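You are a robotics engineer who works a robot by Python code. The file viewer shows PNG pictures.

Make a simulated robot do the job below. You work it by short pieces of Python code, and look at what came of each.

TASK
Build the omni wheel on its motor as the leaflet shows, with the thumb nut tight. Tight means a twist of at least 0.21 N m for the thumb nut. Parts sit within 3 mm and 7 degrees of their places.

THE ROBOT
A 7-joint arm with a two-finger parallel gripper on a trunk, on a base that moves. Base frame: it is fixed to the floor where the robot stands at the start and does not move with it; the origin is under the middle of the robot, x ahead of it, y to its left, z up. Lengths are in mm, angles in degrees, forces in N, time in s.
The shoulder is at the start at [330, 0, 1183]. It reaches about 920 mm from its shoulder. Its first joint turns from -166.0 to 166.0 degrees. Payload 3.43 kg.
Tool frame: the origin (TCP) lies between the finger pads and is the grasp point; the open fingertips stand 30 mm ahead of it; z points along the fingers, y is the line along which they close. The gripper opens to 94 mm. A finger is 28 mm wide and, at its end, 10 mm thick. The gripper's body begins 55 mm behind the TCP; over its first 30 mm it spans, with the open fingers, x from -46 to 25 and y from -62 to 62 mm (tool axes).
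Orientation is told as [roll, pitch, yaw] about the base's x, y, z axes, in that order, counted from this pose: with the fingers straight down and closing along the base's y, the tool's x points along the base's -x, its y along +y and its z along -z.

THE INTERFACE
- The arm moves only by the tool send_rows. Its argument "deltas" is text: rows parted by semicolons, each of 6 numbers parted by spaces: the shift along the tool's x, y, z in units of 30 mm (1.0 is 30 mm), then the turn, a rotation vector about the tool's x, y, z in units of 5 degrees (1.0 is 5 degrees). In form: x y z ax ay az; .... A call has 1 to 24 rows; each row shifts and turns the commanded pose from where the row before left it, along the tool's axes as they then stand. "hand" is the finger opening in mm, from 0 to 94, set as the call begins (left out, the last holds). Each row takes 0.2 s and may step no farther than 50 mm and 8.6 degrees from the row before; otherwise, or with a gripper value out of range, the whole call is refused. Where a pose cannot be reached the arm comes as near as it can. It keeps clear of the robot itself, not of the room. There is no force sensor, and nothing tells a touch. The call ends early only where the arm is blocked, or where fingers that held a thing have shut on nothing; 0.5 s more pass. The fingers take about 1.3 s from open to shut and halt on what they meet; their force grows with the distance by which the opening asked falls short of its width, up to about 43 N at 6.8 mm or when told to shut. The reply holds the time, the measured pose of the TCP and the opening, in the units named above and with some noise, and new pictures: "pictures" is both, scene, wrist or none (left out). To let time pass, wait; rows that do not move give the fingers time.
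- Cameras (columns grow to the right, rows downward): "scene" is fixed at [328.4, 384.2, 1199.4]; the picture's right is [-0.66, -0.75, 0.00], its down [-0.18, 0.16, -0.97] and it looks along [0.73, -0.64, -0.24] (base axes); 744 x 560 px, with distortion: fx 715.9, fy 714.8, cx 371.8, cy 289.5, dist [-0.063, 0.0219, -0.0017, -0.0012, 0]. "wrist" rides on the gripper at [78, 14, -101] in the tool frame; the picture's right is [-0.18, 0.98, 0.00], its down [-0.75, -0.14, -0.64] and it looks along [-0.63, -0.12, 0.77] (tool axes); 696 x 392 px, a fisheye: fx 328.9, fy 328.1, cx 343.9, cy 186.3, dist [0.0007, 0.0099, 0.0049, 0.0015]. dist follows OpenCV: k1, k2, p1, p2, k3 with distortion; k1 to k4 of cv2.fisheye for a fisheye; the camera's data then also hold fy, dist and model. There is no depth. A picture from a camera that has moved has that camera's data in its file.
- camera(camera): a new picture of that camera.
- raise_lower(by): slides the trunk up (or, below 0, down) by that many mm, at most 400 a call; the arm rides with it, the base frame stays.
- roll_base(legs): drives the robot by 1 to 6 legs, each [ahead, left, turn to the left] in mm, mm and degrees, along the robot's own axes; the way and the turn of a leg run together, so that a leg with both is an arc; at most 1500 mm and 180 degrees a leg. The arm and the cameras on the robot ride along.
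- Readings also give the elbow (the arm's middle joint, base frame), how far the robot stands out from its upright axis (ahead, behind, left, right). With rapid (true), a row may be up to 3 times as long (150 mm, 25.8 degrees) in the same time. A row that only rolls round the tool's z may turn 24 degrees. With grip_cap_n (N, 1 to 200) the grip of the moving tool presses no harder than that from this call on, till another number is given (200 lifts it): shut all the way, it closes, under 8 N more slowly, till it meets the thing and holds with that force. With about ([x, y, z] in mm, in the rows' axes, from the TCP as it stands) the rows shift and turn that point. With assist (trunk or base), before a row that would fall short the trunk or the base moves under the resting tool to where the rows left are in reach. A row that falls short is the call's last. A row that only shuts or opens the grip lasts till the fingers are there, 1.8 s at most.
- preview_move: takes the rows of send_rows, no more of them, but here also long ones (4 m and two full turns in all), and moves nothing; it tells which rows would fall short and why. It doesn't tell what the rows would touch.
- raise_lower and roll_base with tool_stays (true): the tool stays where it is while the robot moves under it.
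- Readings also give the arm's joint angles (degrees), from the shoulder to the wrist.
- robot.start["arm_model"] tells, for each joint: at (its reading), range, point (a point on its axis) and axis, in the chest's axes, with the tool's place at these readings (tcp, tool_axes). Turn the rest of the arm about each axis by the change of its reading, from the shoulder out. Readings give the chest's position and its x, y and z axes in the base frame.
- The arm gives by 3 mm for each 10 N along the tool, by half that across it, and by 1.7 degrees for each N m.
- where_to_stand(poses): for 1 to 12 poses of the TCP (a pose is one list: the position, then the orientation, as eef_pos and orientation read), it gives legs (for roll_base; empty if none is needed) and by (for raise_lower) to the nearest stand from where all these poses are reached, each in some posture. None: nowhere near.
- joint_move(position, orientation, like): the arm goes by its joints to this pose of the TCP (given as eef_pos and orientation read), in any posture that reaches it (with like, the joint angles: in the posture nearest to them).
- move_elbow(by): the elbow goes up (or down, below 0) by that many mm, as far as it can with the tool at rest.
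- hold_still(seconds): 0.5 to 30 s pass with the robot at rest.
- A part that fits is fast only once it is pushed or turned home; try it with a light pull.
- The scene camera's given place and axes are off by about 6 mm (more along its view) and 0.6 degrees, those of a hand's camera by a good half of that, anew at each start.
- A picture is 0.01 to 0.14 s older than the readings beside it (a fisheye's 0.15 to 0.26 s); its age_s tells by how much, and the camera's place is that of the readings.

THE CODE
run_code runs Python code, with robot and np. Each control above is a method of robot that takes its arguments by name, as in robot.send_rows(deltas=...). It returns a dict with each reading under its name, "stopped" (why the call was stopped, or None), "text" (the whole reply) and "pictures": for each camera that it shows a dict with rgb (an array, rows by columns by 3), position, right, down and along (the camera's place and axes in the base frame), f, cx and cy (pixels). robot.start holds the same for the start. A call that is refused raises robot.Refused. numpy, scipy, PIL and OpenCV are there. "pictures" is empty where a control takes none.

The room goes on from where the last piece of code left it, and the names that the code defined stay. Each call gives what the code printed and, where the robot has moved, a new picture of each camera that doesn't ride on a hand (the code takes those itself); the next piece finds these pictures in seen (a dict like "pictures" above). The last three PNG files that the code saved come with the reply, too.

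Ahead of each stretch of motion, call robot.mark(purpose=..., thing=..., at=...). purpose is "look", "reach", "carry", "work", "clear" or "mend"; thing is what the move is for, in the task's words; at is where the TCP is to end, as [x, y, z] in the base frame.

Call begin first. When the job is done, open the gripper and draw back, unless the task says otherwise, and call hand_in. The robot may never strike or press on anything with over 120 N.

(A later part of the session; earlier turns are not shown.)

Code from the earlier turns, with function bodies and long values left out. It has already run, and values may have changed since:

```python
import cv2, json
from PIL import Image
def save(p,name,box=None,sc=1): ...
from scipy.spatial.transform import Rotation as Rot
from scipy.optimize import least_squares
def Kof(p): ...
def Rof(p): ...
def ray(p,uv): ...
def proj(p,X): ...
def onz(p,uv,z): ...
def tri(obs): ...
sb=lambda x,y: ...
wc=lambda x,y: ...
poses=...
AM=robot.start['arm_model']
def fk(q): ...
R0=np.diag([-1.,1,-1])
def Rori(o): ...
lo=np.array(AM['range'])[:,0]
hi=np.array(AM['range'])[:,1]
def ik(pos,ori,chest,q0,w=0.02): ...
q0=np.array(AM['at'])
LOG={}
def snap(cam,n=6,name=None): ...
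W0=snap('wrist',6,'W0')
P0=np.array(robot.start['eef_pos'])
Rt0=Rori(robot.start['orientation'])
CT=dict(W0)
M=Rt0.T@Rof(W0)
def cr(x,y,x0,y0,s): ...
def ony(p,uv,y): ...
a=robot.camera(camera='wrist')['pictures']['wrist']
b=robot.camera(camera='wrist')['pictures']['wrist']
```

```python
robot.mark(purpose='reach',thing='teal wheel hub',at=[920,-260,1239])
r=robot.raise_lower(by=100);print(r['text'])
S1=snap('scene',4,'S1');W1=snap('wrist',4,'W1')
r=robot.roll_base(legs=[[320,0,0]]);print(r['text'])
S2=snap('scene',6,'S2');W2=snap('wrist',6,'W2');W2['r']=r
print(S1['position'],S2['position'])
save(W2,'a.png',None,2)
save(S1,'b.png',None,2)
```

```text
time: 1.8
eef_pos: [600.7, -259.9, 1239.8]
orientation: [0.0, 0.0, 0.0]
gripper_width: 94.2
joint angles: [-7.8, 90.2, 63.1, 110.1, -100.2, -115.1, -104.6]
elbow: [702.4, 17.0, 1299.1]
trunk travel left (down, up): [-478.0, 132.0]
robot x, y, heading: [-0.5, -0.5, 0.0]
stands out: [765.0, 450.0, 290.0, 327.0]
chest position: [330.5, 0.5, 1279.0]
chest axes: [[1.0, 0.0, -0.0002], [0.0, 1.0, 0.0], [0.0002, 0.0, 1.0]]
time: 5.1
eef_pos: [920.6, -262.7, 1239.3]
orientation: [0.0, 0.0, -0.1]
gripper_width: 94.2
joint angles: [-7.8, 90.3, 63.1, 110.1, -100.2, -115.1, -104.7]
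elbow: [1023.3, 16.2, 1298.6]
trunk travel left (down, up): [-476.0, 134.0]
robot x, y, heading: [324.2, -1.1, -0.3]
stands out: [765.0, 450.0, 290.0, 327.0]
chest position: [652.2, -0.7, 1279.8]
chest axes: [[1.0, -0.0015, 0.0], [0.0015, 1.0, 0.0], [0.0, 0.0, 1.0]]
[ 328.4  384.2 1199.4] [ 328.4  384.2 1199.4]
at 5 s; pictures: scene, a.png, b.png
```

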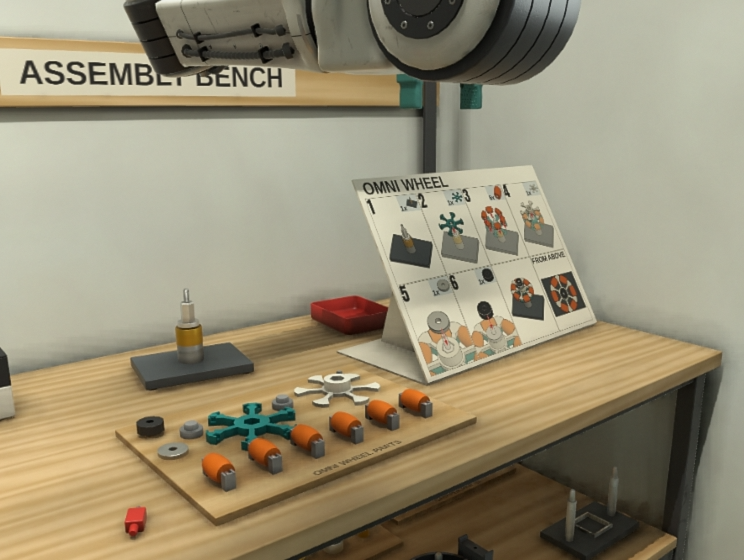

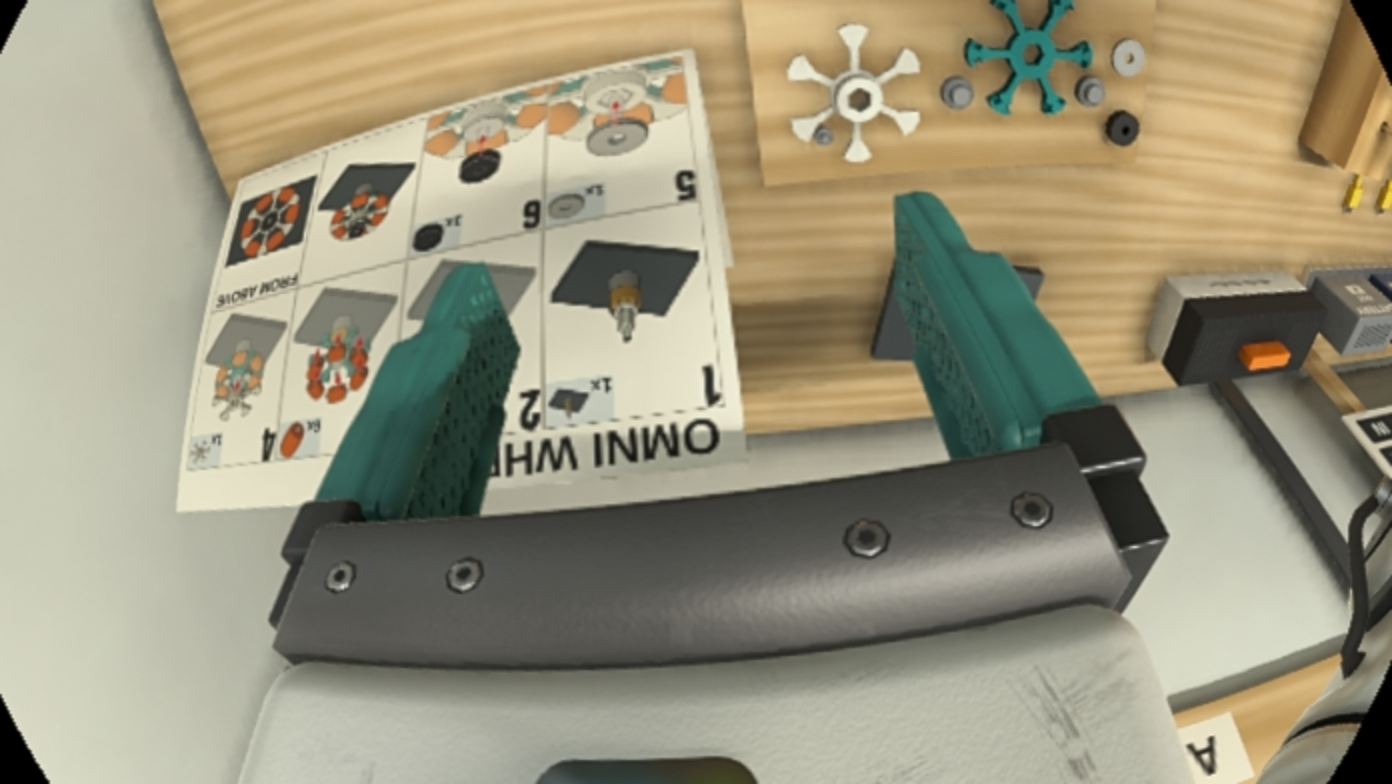

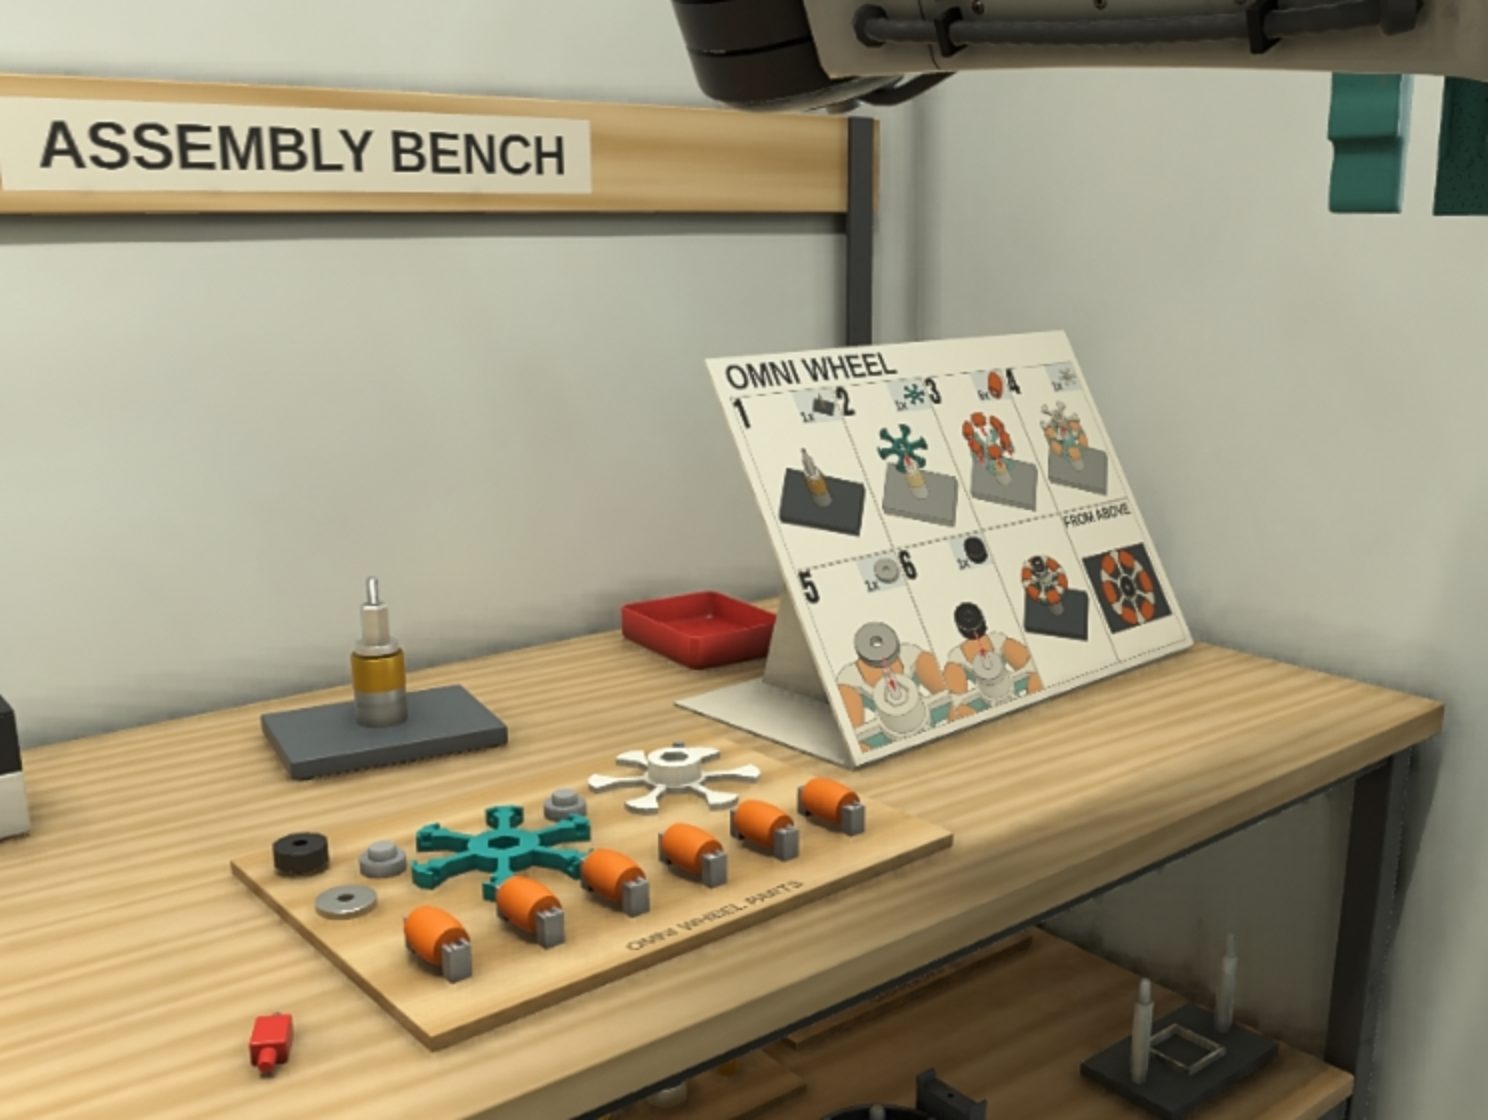

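```python
def top(p,c,z,half,ppm,name=None,grid=10):
    # top view: up = +x, left = +y
    n=int(2*half*ppm);i,j=np.mgrid[0:n,0:n]
    X=np.c_[(c[0]+half-(i+.5)/ppm).ravel(),(c[1]+half-(j+.5)/ppm).ravel(),np.full(n*n,z)]
    uv=proj(p,X).astype(np.float32).reshape(n,n,2)
    im=np.clip(cv2.remap(np.asarray(p['rgb'],np.float32),uv[...,0],uv[...,1],cv2.INTER_CUBIC),0,255).astype(np.uint8)
    if grid:
        for x in np.arange(np.ceil((c[0]-half)/grid)*grid,c[0]+half,grid):
            r_=int((c[0]+half-x)*ppm);cv2.line(im,(0,r_),(12,r_),(255,0,0),1);cv2.putText(im,str(int(x)),(14,r_+4),0,.4,(255,0,0),1)
        for y in np.arange(np.ceil((c[1]-half)/grid)*grid,c[1]+half,grid):
            r_=int((c[1]+half-y)*ppm);cv2.line(im,(r_,0),(r_,12),(255,0,0),1);cv2.putText(im,str(int(y)),(r_-12,24),0,.4,(255,0,0),1)
    if name: Image.fromarray(im).save(name)
    return im
cs=[tri([(S1,wc(*a)),(W2,wc(*b))]) for a,b in [((706,358),(746,459)),((1063,330),(178,511)),((1194,645),(238,181)),((857,765),(692,49))]]
for c in cs: print(c)
A,B,C,D=[c[0] for c in cs]
i,j=np.mgrid[0:1000,0:1500];u=(j/1500).ravel()[:,None];v=(i/1000).ravel()[:,None]
X=A*(1-u)*(1-v)+B*u*(1-v)+C*u*v+D*(1-u)*v
for p,nm in((W2,'a.png'),(S2,'b.png')):
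    uv=proj(p,X).astype(np.float32).reshape(1000,1500,2)
    Image.fromarray(np.clip(cv2.remap(p['rgb'].astype(np.float32),uv[...,0],uv[...,1],cv2.INTER_CUBIC),0,255).astype(np.uint8)).save(nm)
top(W2,(1000,-50),864,170,4,'c.png',20)
```

```text
(array([1098.8 , -261.96, 1111.5 ]), [array([2.8, 2. ]), array([3.2, 3.3])])
(array([1087.59, -660.54, 1119.12]), [array([ 3.4, -0.9]), array([3.8, 1.1])])
(array([ 944.81, -672.32,  861.39]), [array([ 3. , -0.8]), array([2.5, 1. ])])
(array([ 944.94, -261.3 ,  856.19]), [array([2.8, 0.5]), array([2. , 1.6])])
at 5 s; pictures: a.png, b.png, c.png
```

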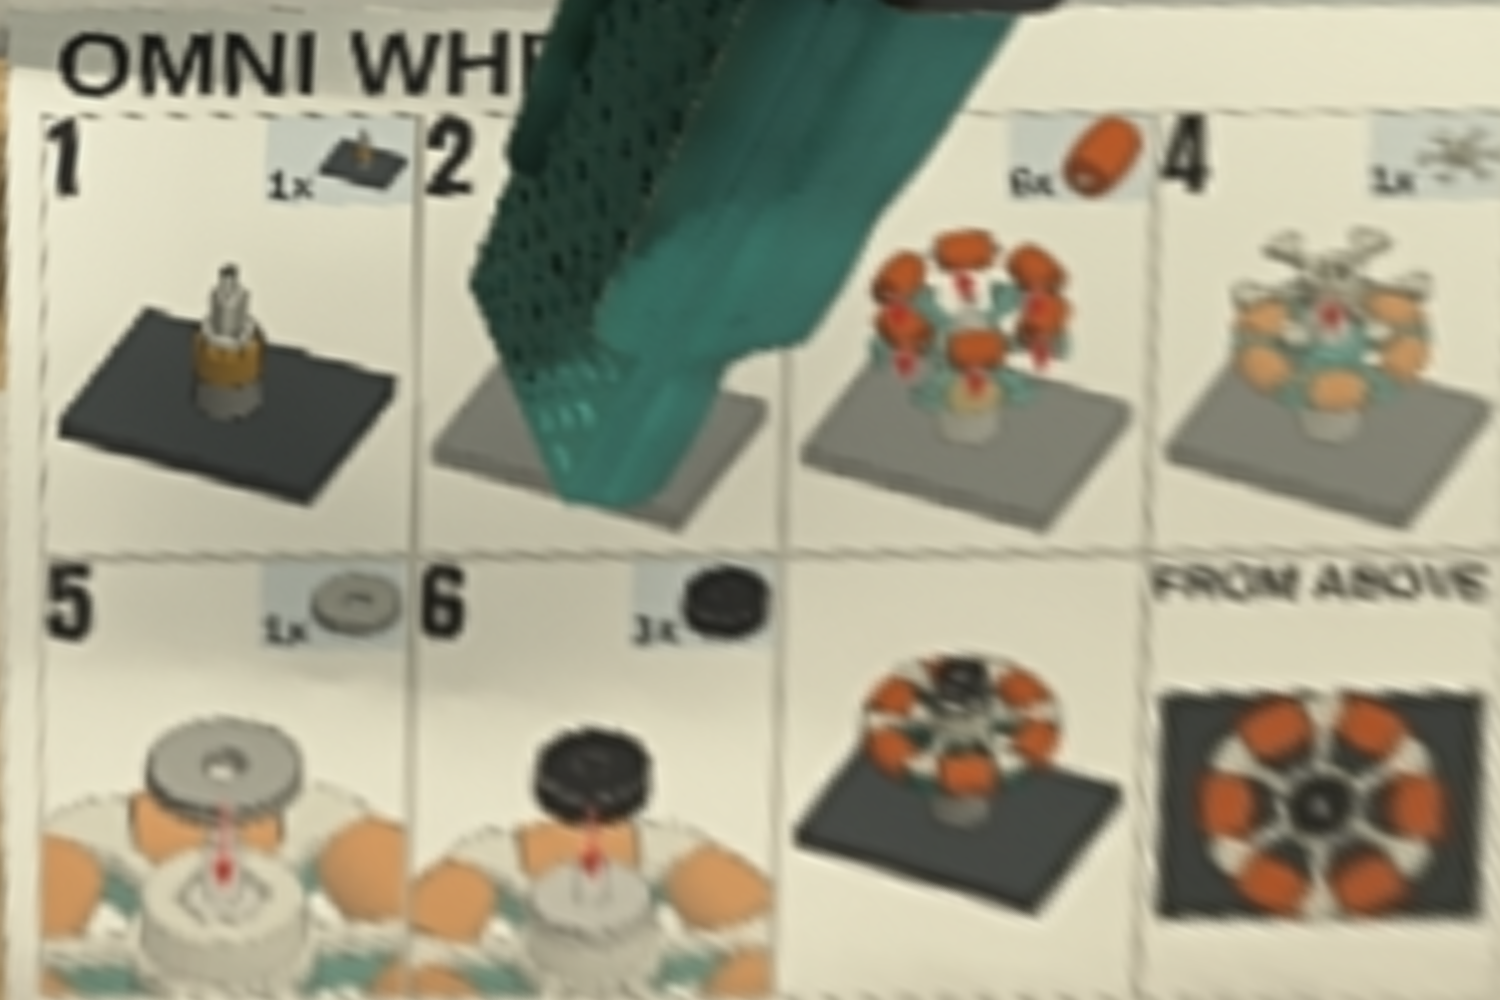

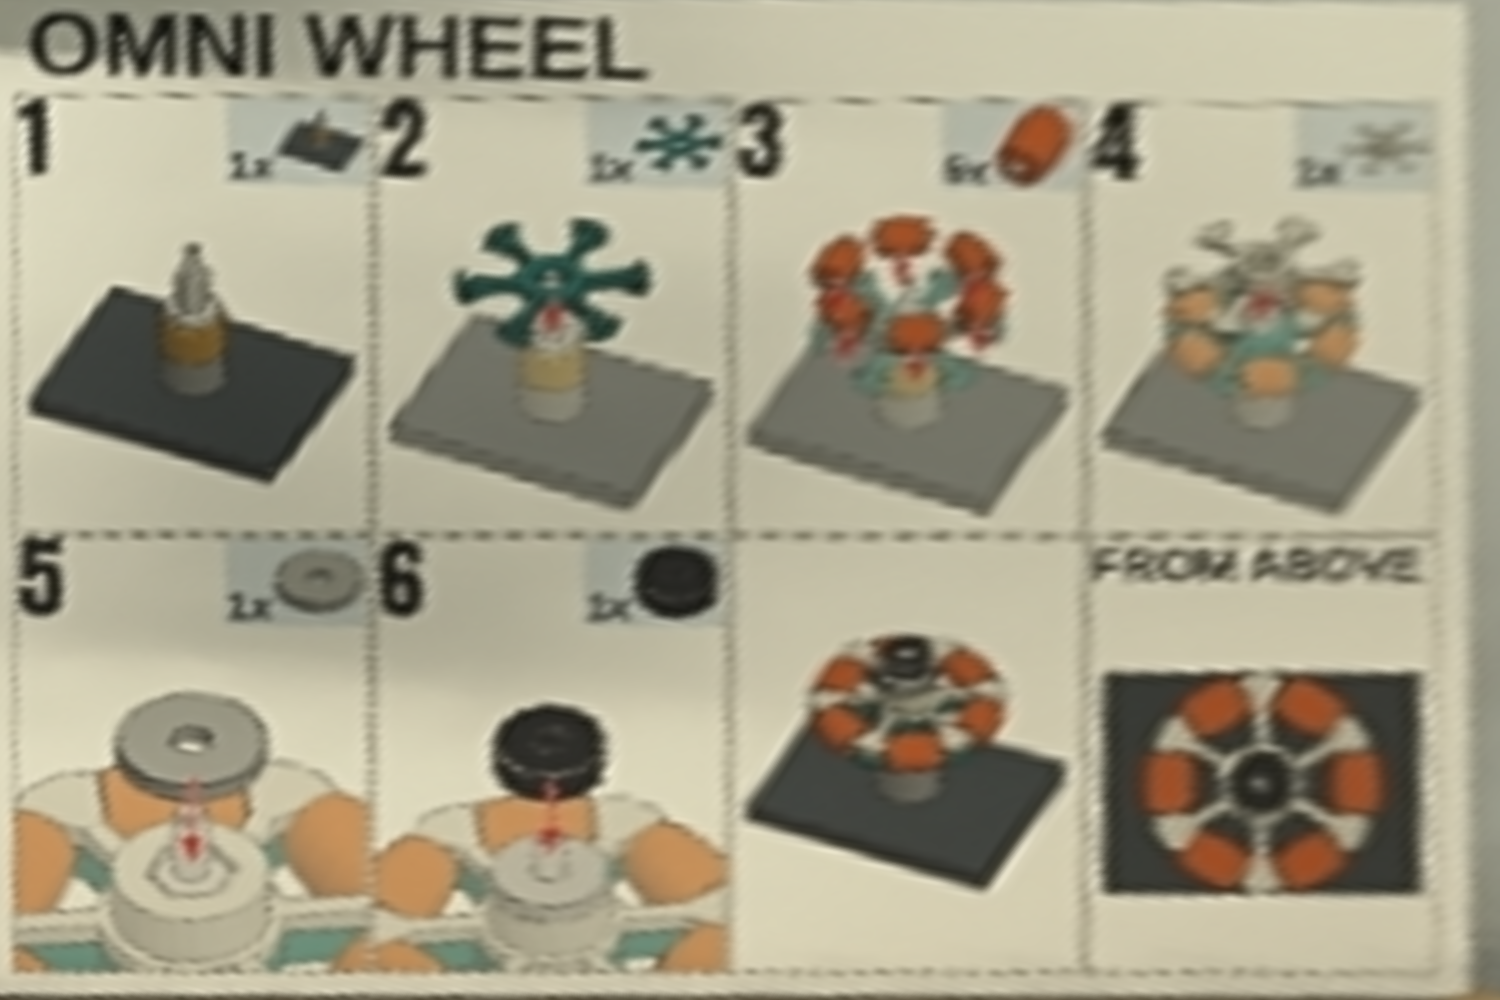

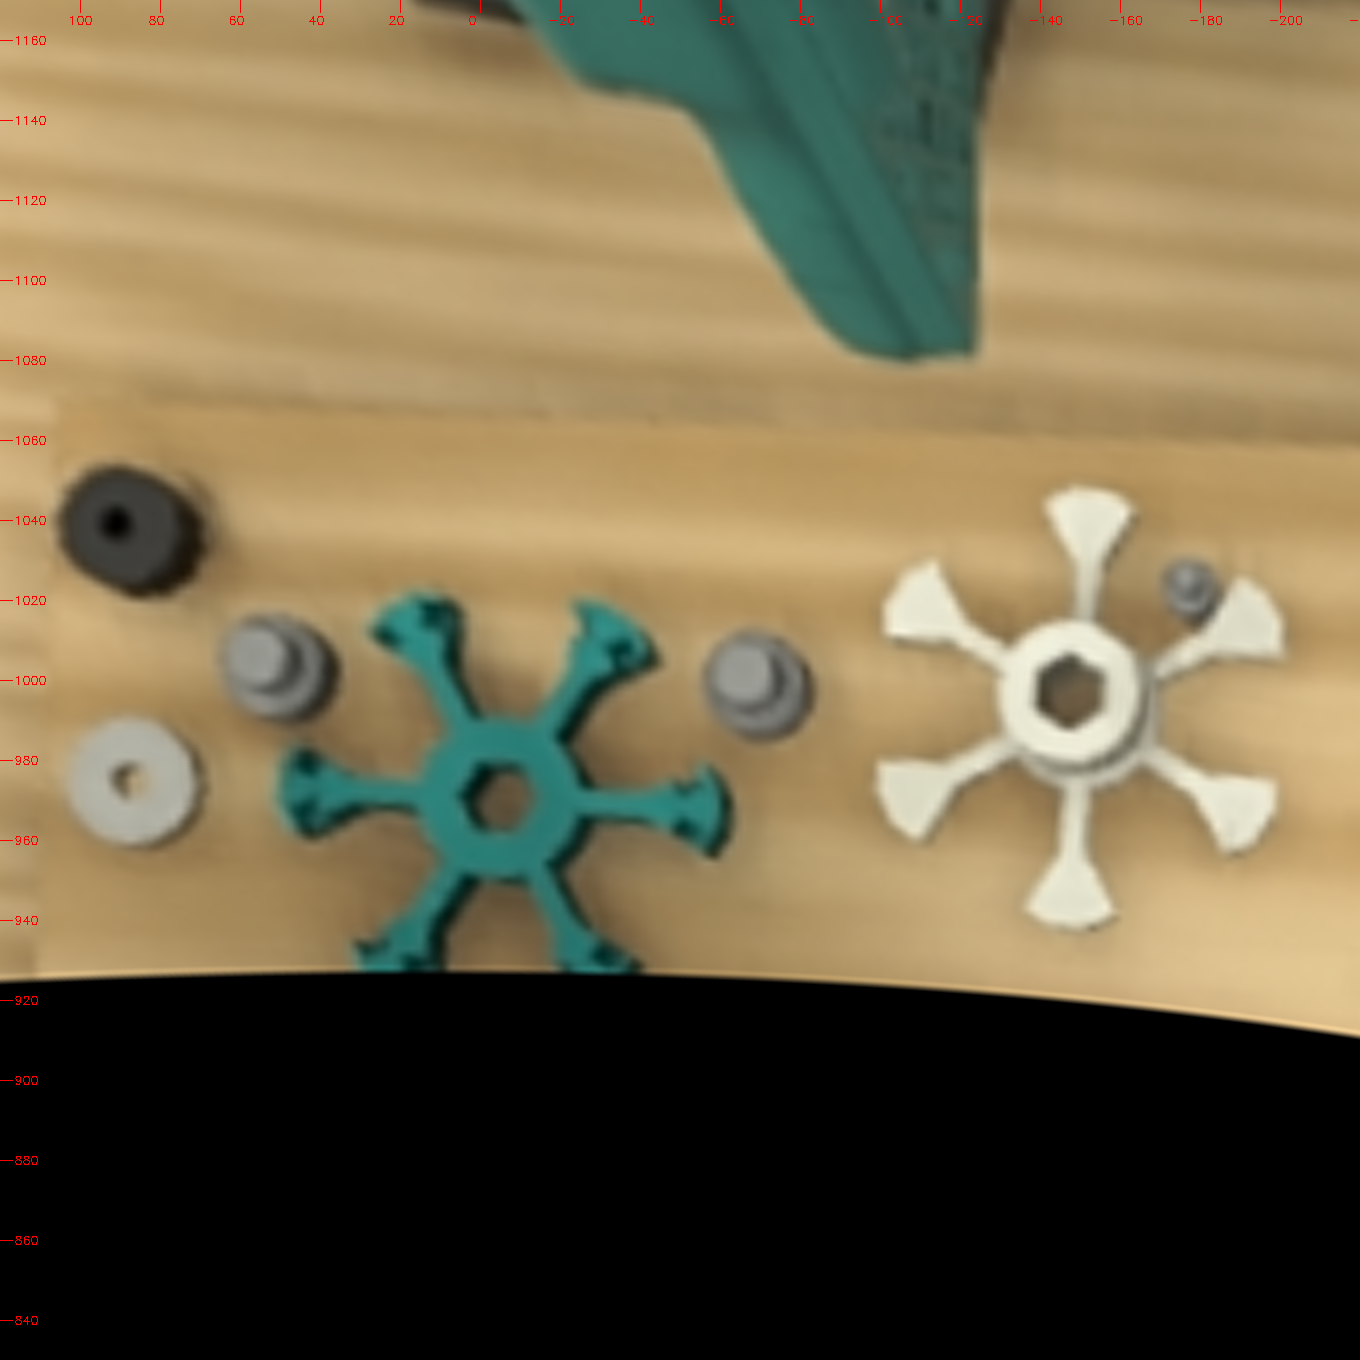

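```python
CMD=np.array([920.6,-262.7,1239.3,-0.1]); LAST=r; HIST=[]
def dense(wps,rad):
    wps=[np.array(w,float) for w in wps];out=[wps[0]]
    for k in range(1,len(wps)-1):
        a,b,c=wps[k-1:k+2];la=np.linalg.norm((b-a)[:3]);lc=np.linalg.norm((c-b)[:3])
        rr=rad[k-1] if hasattr(rad,'__len__') else rad
        p=b+(a-b)*min(.5,rr/max(la,1e-6));q=b+(c-b)*min(.5,2*rr/max(lc,1e-6) if la<lc else rr/max(lc,1e-6))
        if la>=lc: p=b+(a-b)*min(.5,2*rr/max(la,1e-6))
        for t in np.linspace(0,1,20): out.append((1-t)**2*p+2*t*(1-t)*b+t*t*q)
    out.append(wps[-1]);return np.array(out)
def plan(wps,v=40,rad=20,n=None):
    D=dense([CMD]+list(wps),rad);d=np.diff(D,axis=0)
    s=np.r_[0,np.cumsum(np.maximum(np.linalg.norm(d[:,:3],axis=1)/v,np.abs(d[:,3])/8.2)+1e-9)]
    for m in range(1,60):
        w=np.array([min(1,(i+1)/3,(m-i)/3) for i in range(m)])
        if (n and m==n) or (not n and w.sum()>=s[-1]): break
    u=np.r_[0,np.cumsum(w)]/w.sum()*s[-1]
    return np.array([np.interp(u,s,D[:,k]) for k in range(4)]).T
def rows_of(Q):
    rows=[]
    for a,b in zip(Q[:-1],Q[1:]):
        dt=Rori([0,0,a[3]]).T@(b-a)[:3]/30
        rows.append('%.5f %.5f %.5f 0 0 %.5f'%(*dt,-(b[3]-a[3])/5))
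    return rows
def show(r): print('t',r['time'],'eef',r['eef_pos'],r['orientation'],'w',r['gripper_width'],'cmd',CMD,'q',r['joint angles'],'chest',r['chest position'],'STOP' if r['stopped'] else '',r['stopped'] or '')
def send(Q,**kw):
    global CMD,LAST
    rows=rows_of(Q)
    for i in range(0,len(rows),24):
        r=robot.send_rows(deltas='; '.join(rows[i:i+24]),**kw);LAST=r
        if r['stopped']:
            CMD=np.r_[r['eef_pos'],r['orientation'][2]];print(r['text']);raise RuntimeError('stopped')
    CMD=Q[-1].copy();HIST.append((CMD.copy(),r['eef_pos'],r['orientation']));show(r);return r
def move(*wps,v=40,rad=20,n=None,**kw): return send(plan(wps,v,rad,n),**kw)
def prev(*wps,v=40,rad=20): print(robot.preview_move(deltas='; '.join(rows_of(plan(wps,v,rad))))['text'])
def grip(w,**kw): return send(np.array([CMD,CMD]),hand=w,**kw)
def wsnap(name,n=4):
    p=snap('wrist',n,name);p['cmd']=CMD.copy();p['eef']=np.array(LAST['eef_pos']);p['ori']=np.array(LAST['orientation']);p['w']=LAST['gripper_width'];p['q']=LAST['joint angles']
    p['Rt']=Rof(p)@Rof(CT).T;p['Pt']=p['position']-p['Rt']@CT['position']
    print(name,'Pt',p['Pt'],Rot.from_matrix(p['Rt']@R0).as_euler('xyz',degrees=True))
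    return p
W2=wsnap('W2')
prev([970,-5,990,27.6],[970,-5,890,27.6])
robot.mark(purpose='reach',thing='teal wheel hub',at=[970,-5,888])
a=CMD.copy();b=np.array([970,-5,975,27.6])
move(a+(b-a)*0.62)
W3=wsnap('W3');save(W3,'a.png',None,2)
move(b,hand=76)
W4=wsnap('W4');save(W4,'b.png',None,2)
```

```text
W2 Pt [ 921.64 -261.86 1238.  ] [-0.05  0.08 -0.06]
every row is in reach
t 7.0 eef [952.2, -102.0, 1076.5] [0.3, 0.0, 17.2] w 94.2 cmd [ 951.23 -102.93 1075.43   17.07] q [-43.3, 86.3, 87.1, 127.7, -88.9, -94.8, -101.4] chest [651.6, -1.0, 1278.1]  
W3 Pt [ 951.03 -103.12 1074.43] [ 0.28  0.07 17.18]
t 8.7 eef [970.0, -5.1, 974.0] [0.0, -0.1, 27.5] w 76.2 cmd [970.   -5.  975.   27.6] q [-62.1, 79.4, 101.1, 125.1, -74.9, -87.3, -92.1] chest [650.8, -0.7, 1281.6]  
W4 Pt [971.53  -3.81 973.4 ] [ 0.15 -0.1  27.62]
at 9 s; pictures: scene, a.png, b.png
```

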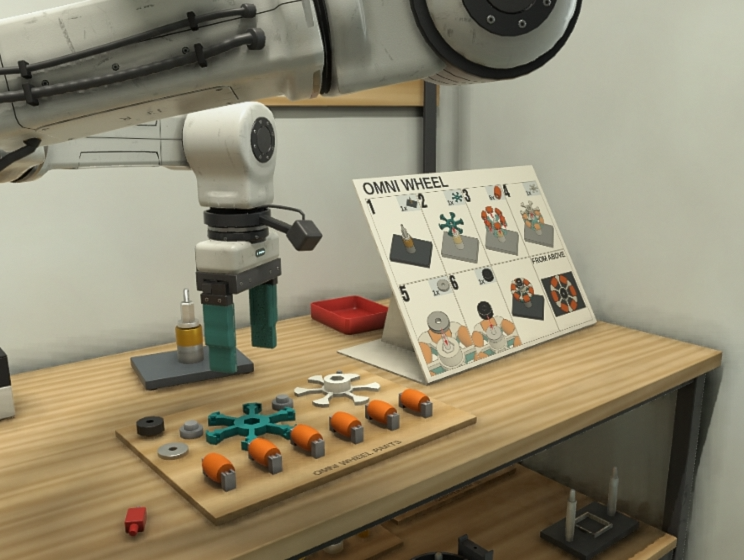

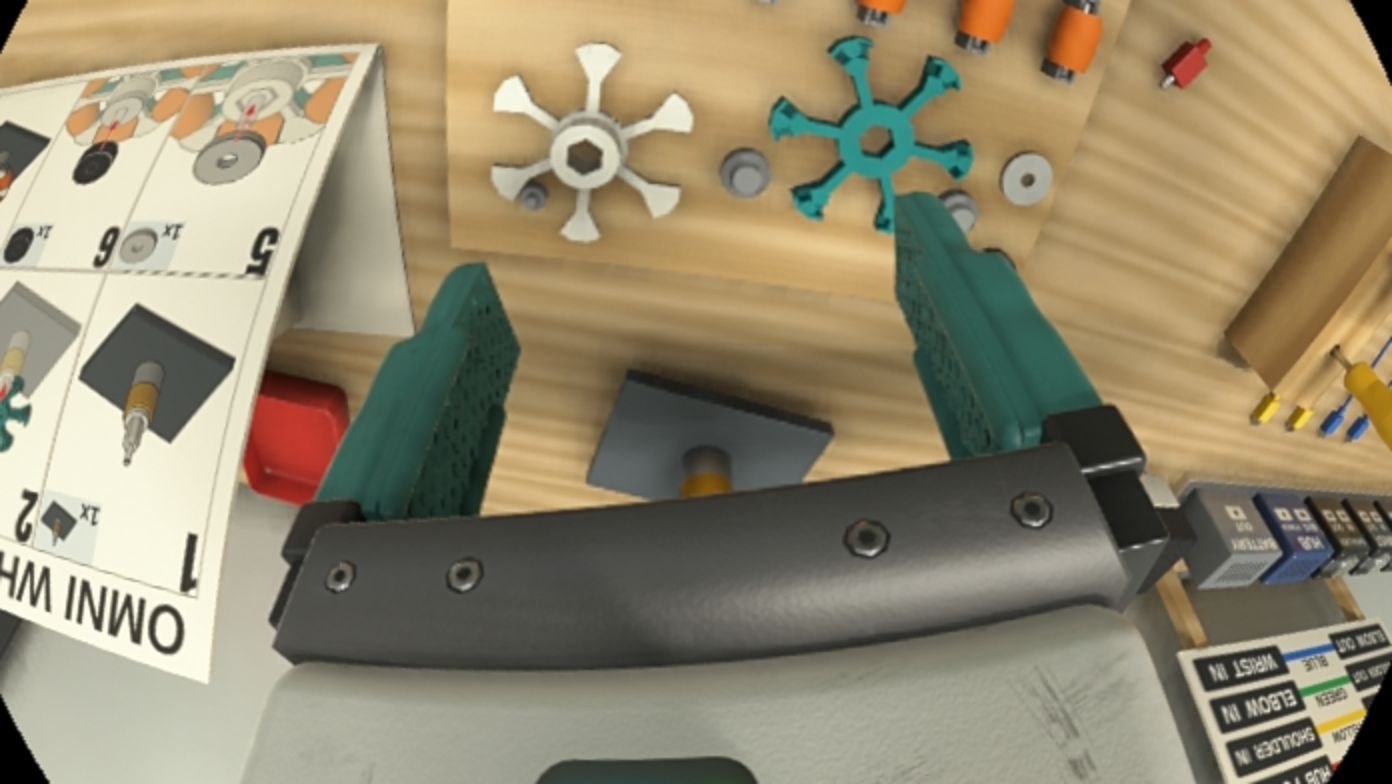

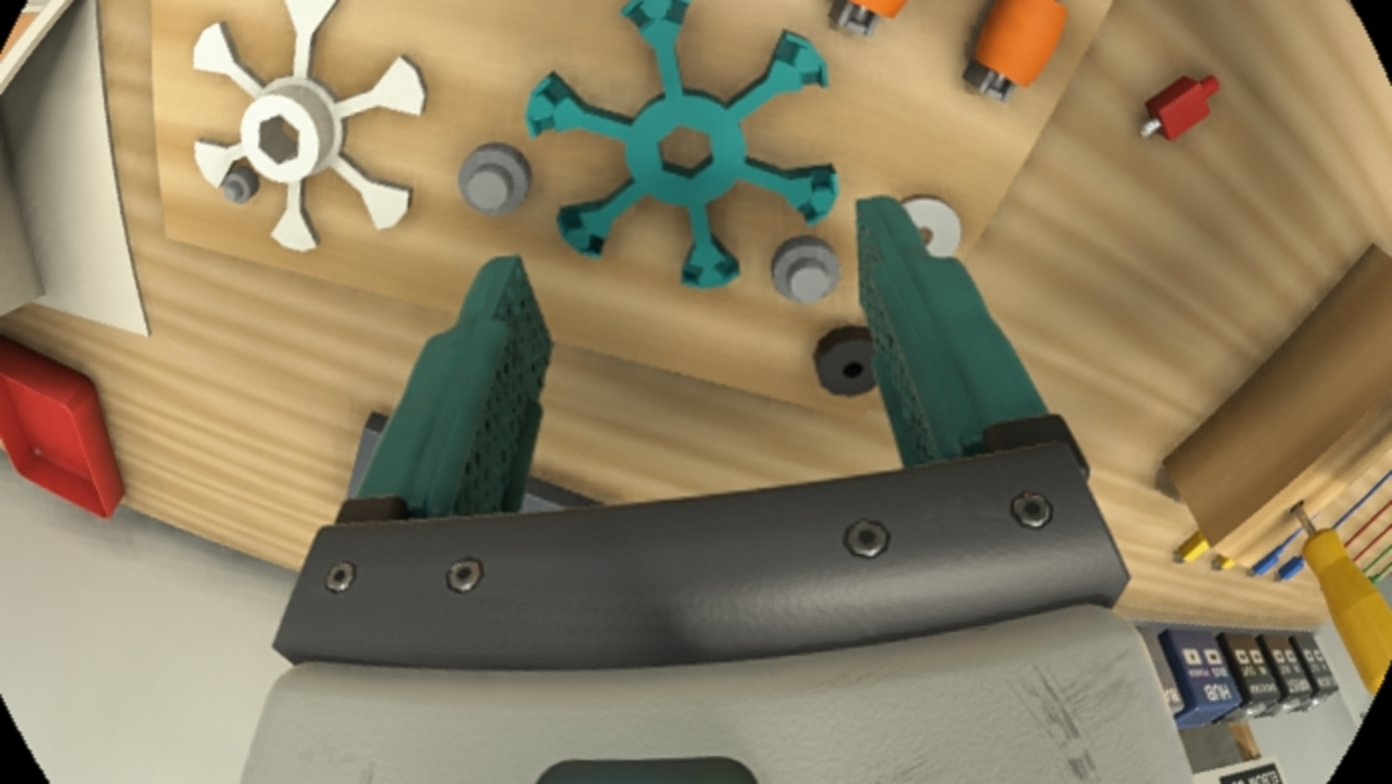

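```python
S4=snap('scene',4,'S4')
top(W4,(970,-5),865,65,10,'a.png',10)
top(W3,(995,-150),860,65,9,'b.png',10)
save(W4,'c.png',(250,0,450,180),7)
```

```text
at 9 s; pictures: a.png, b.png, c.png
```

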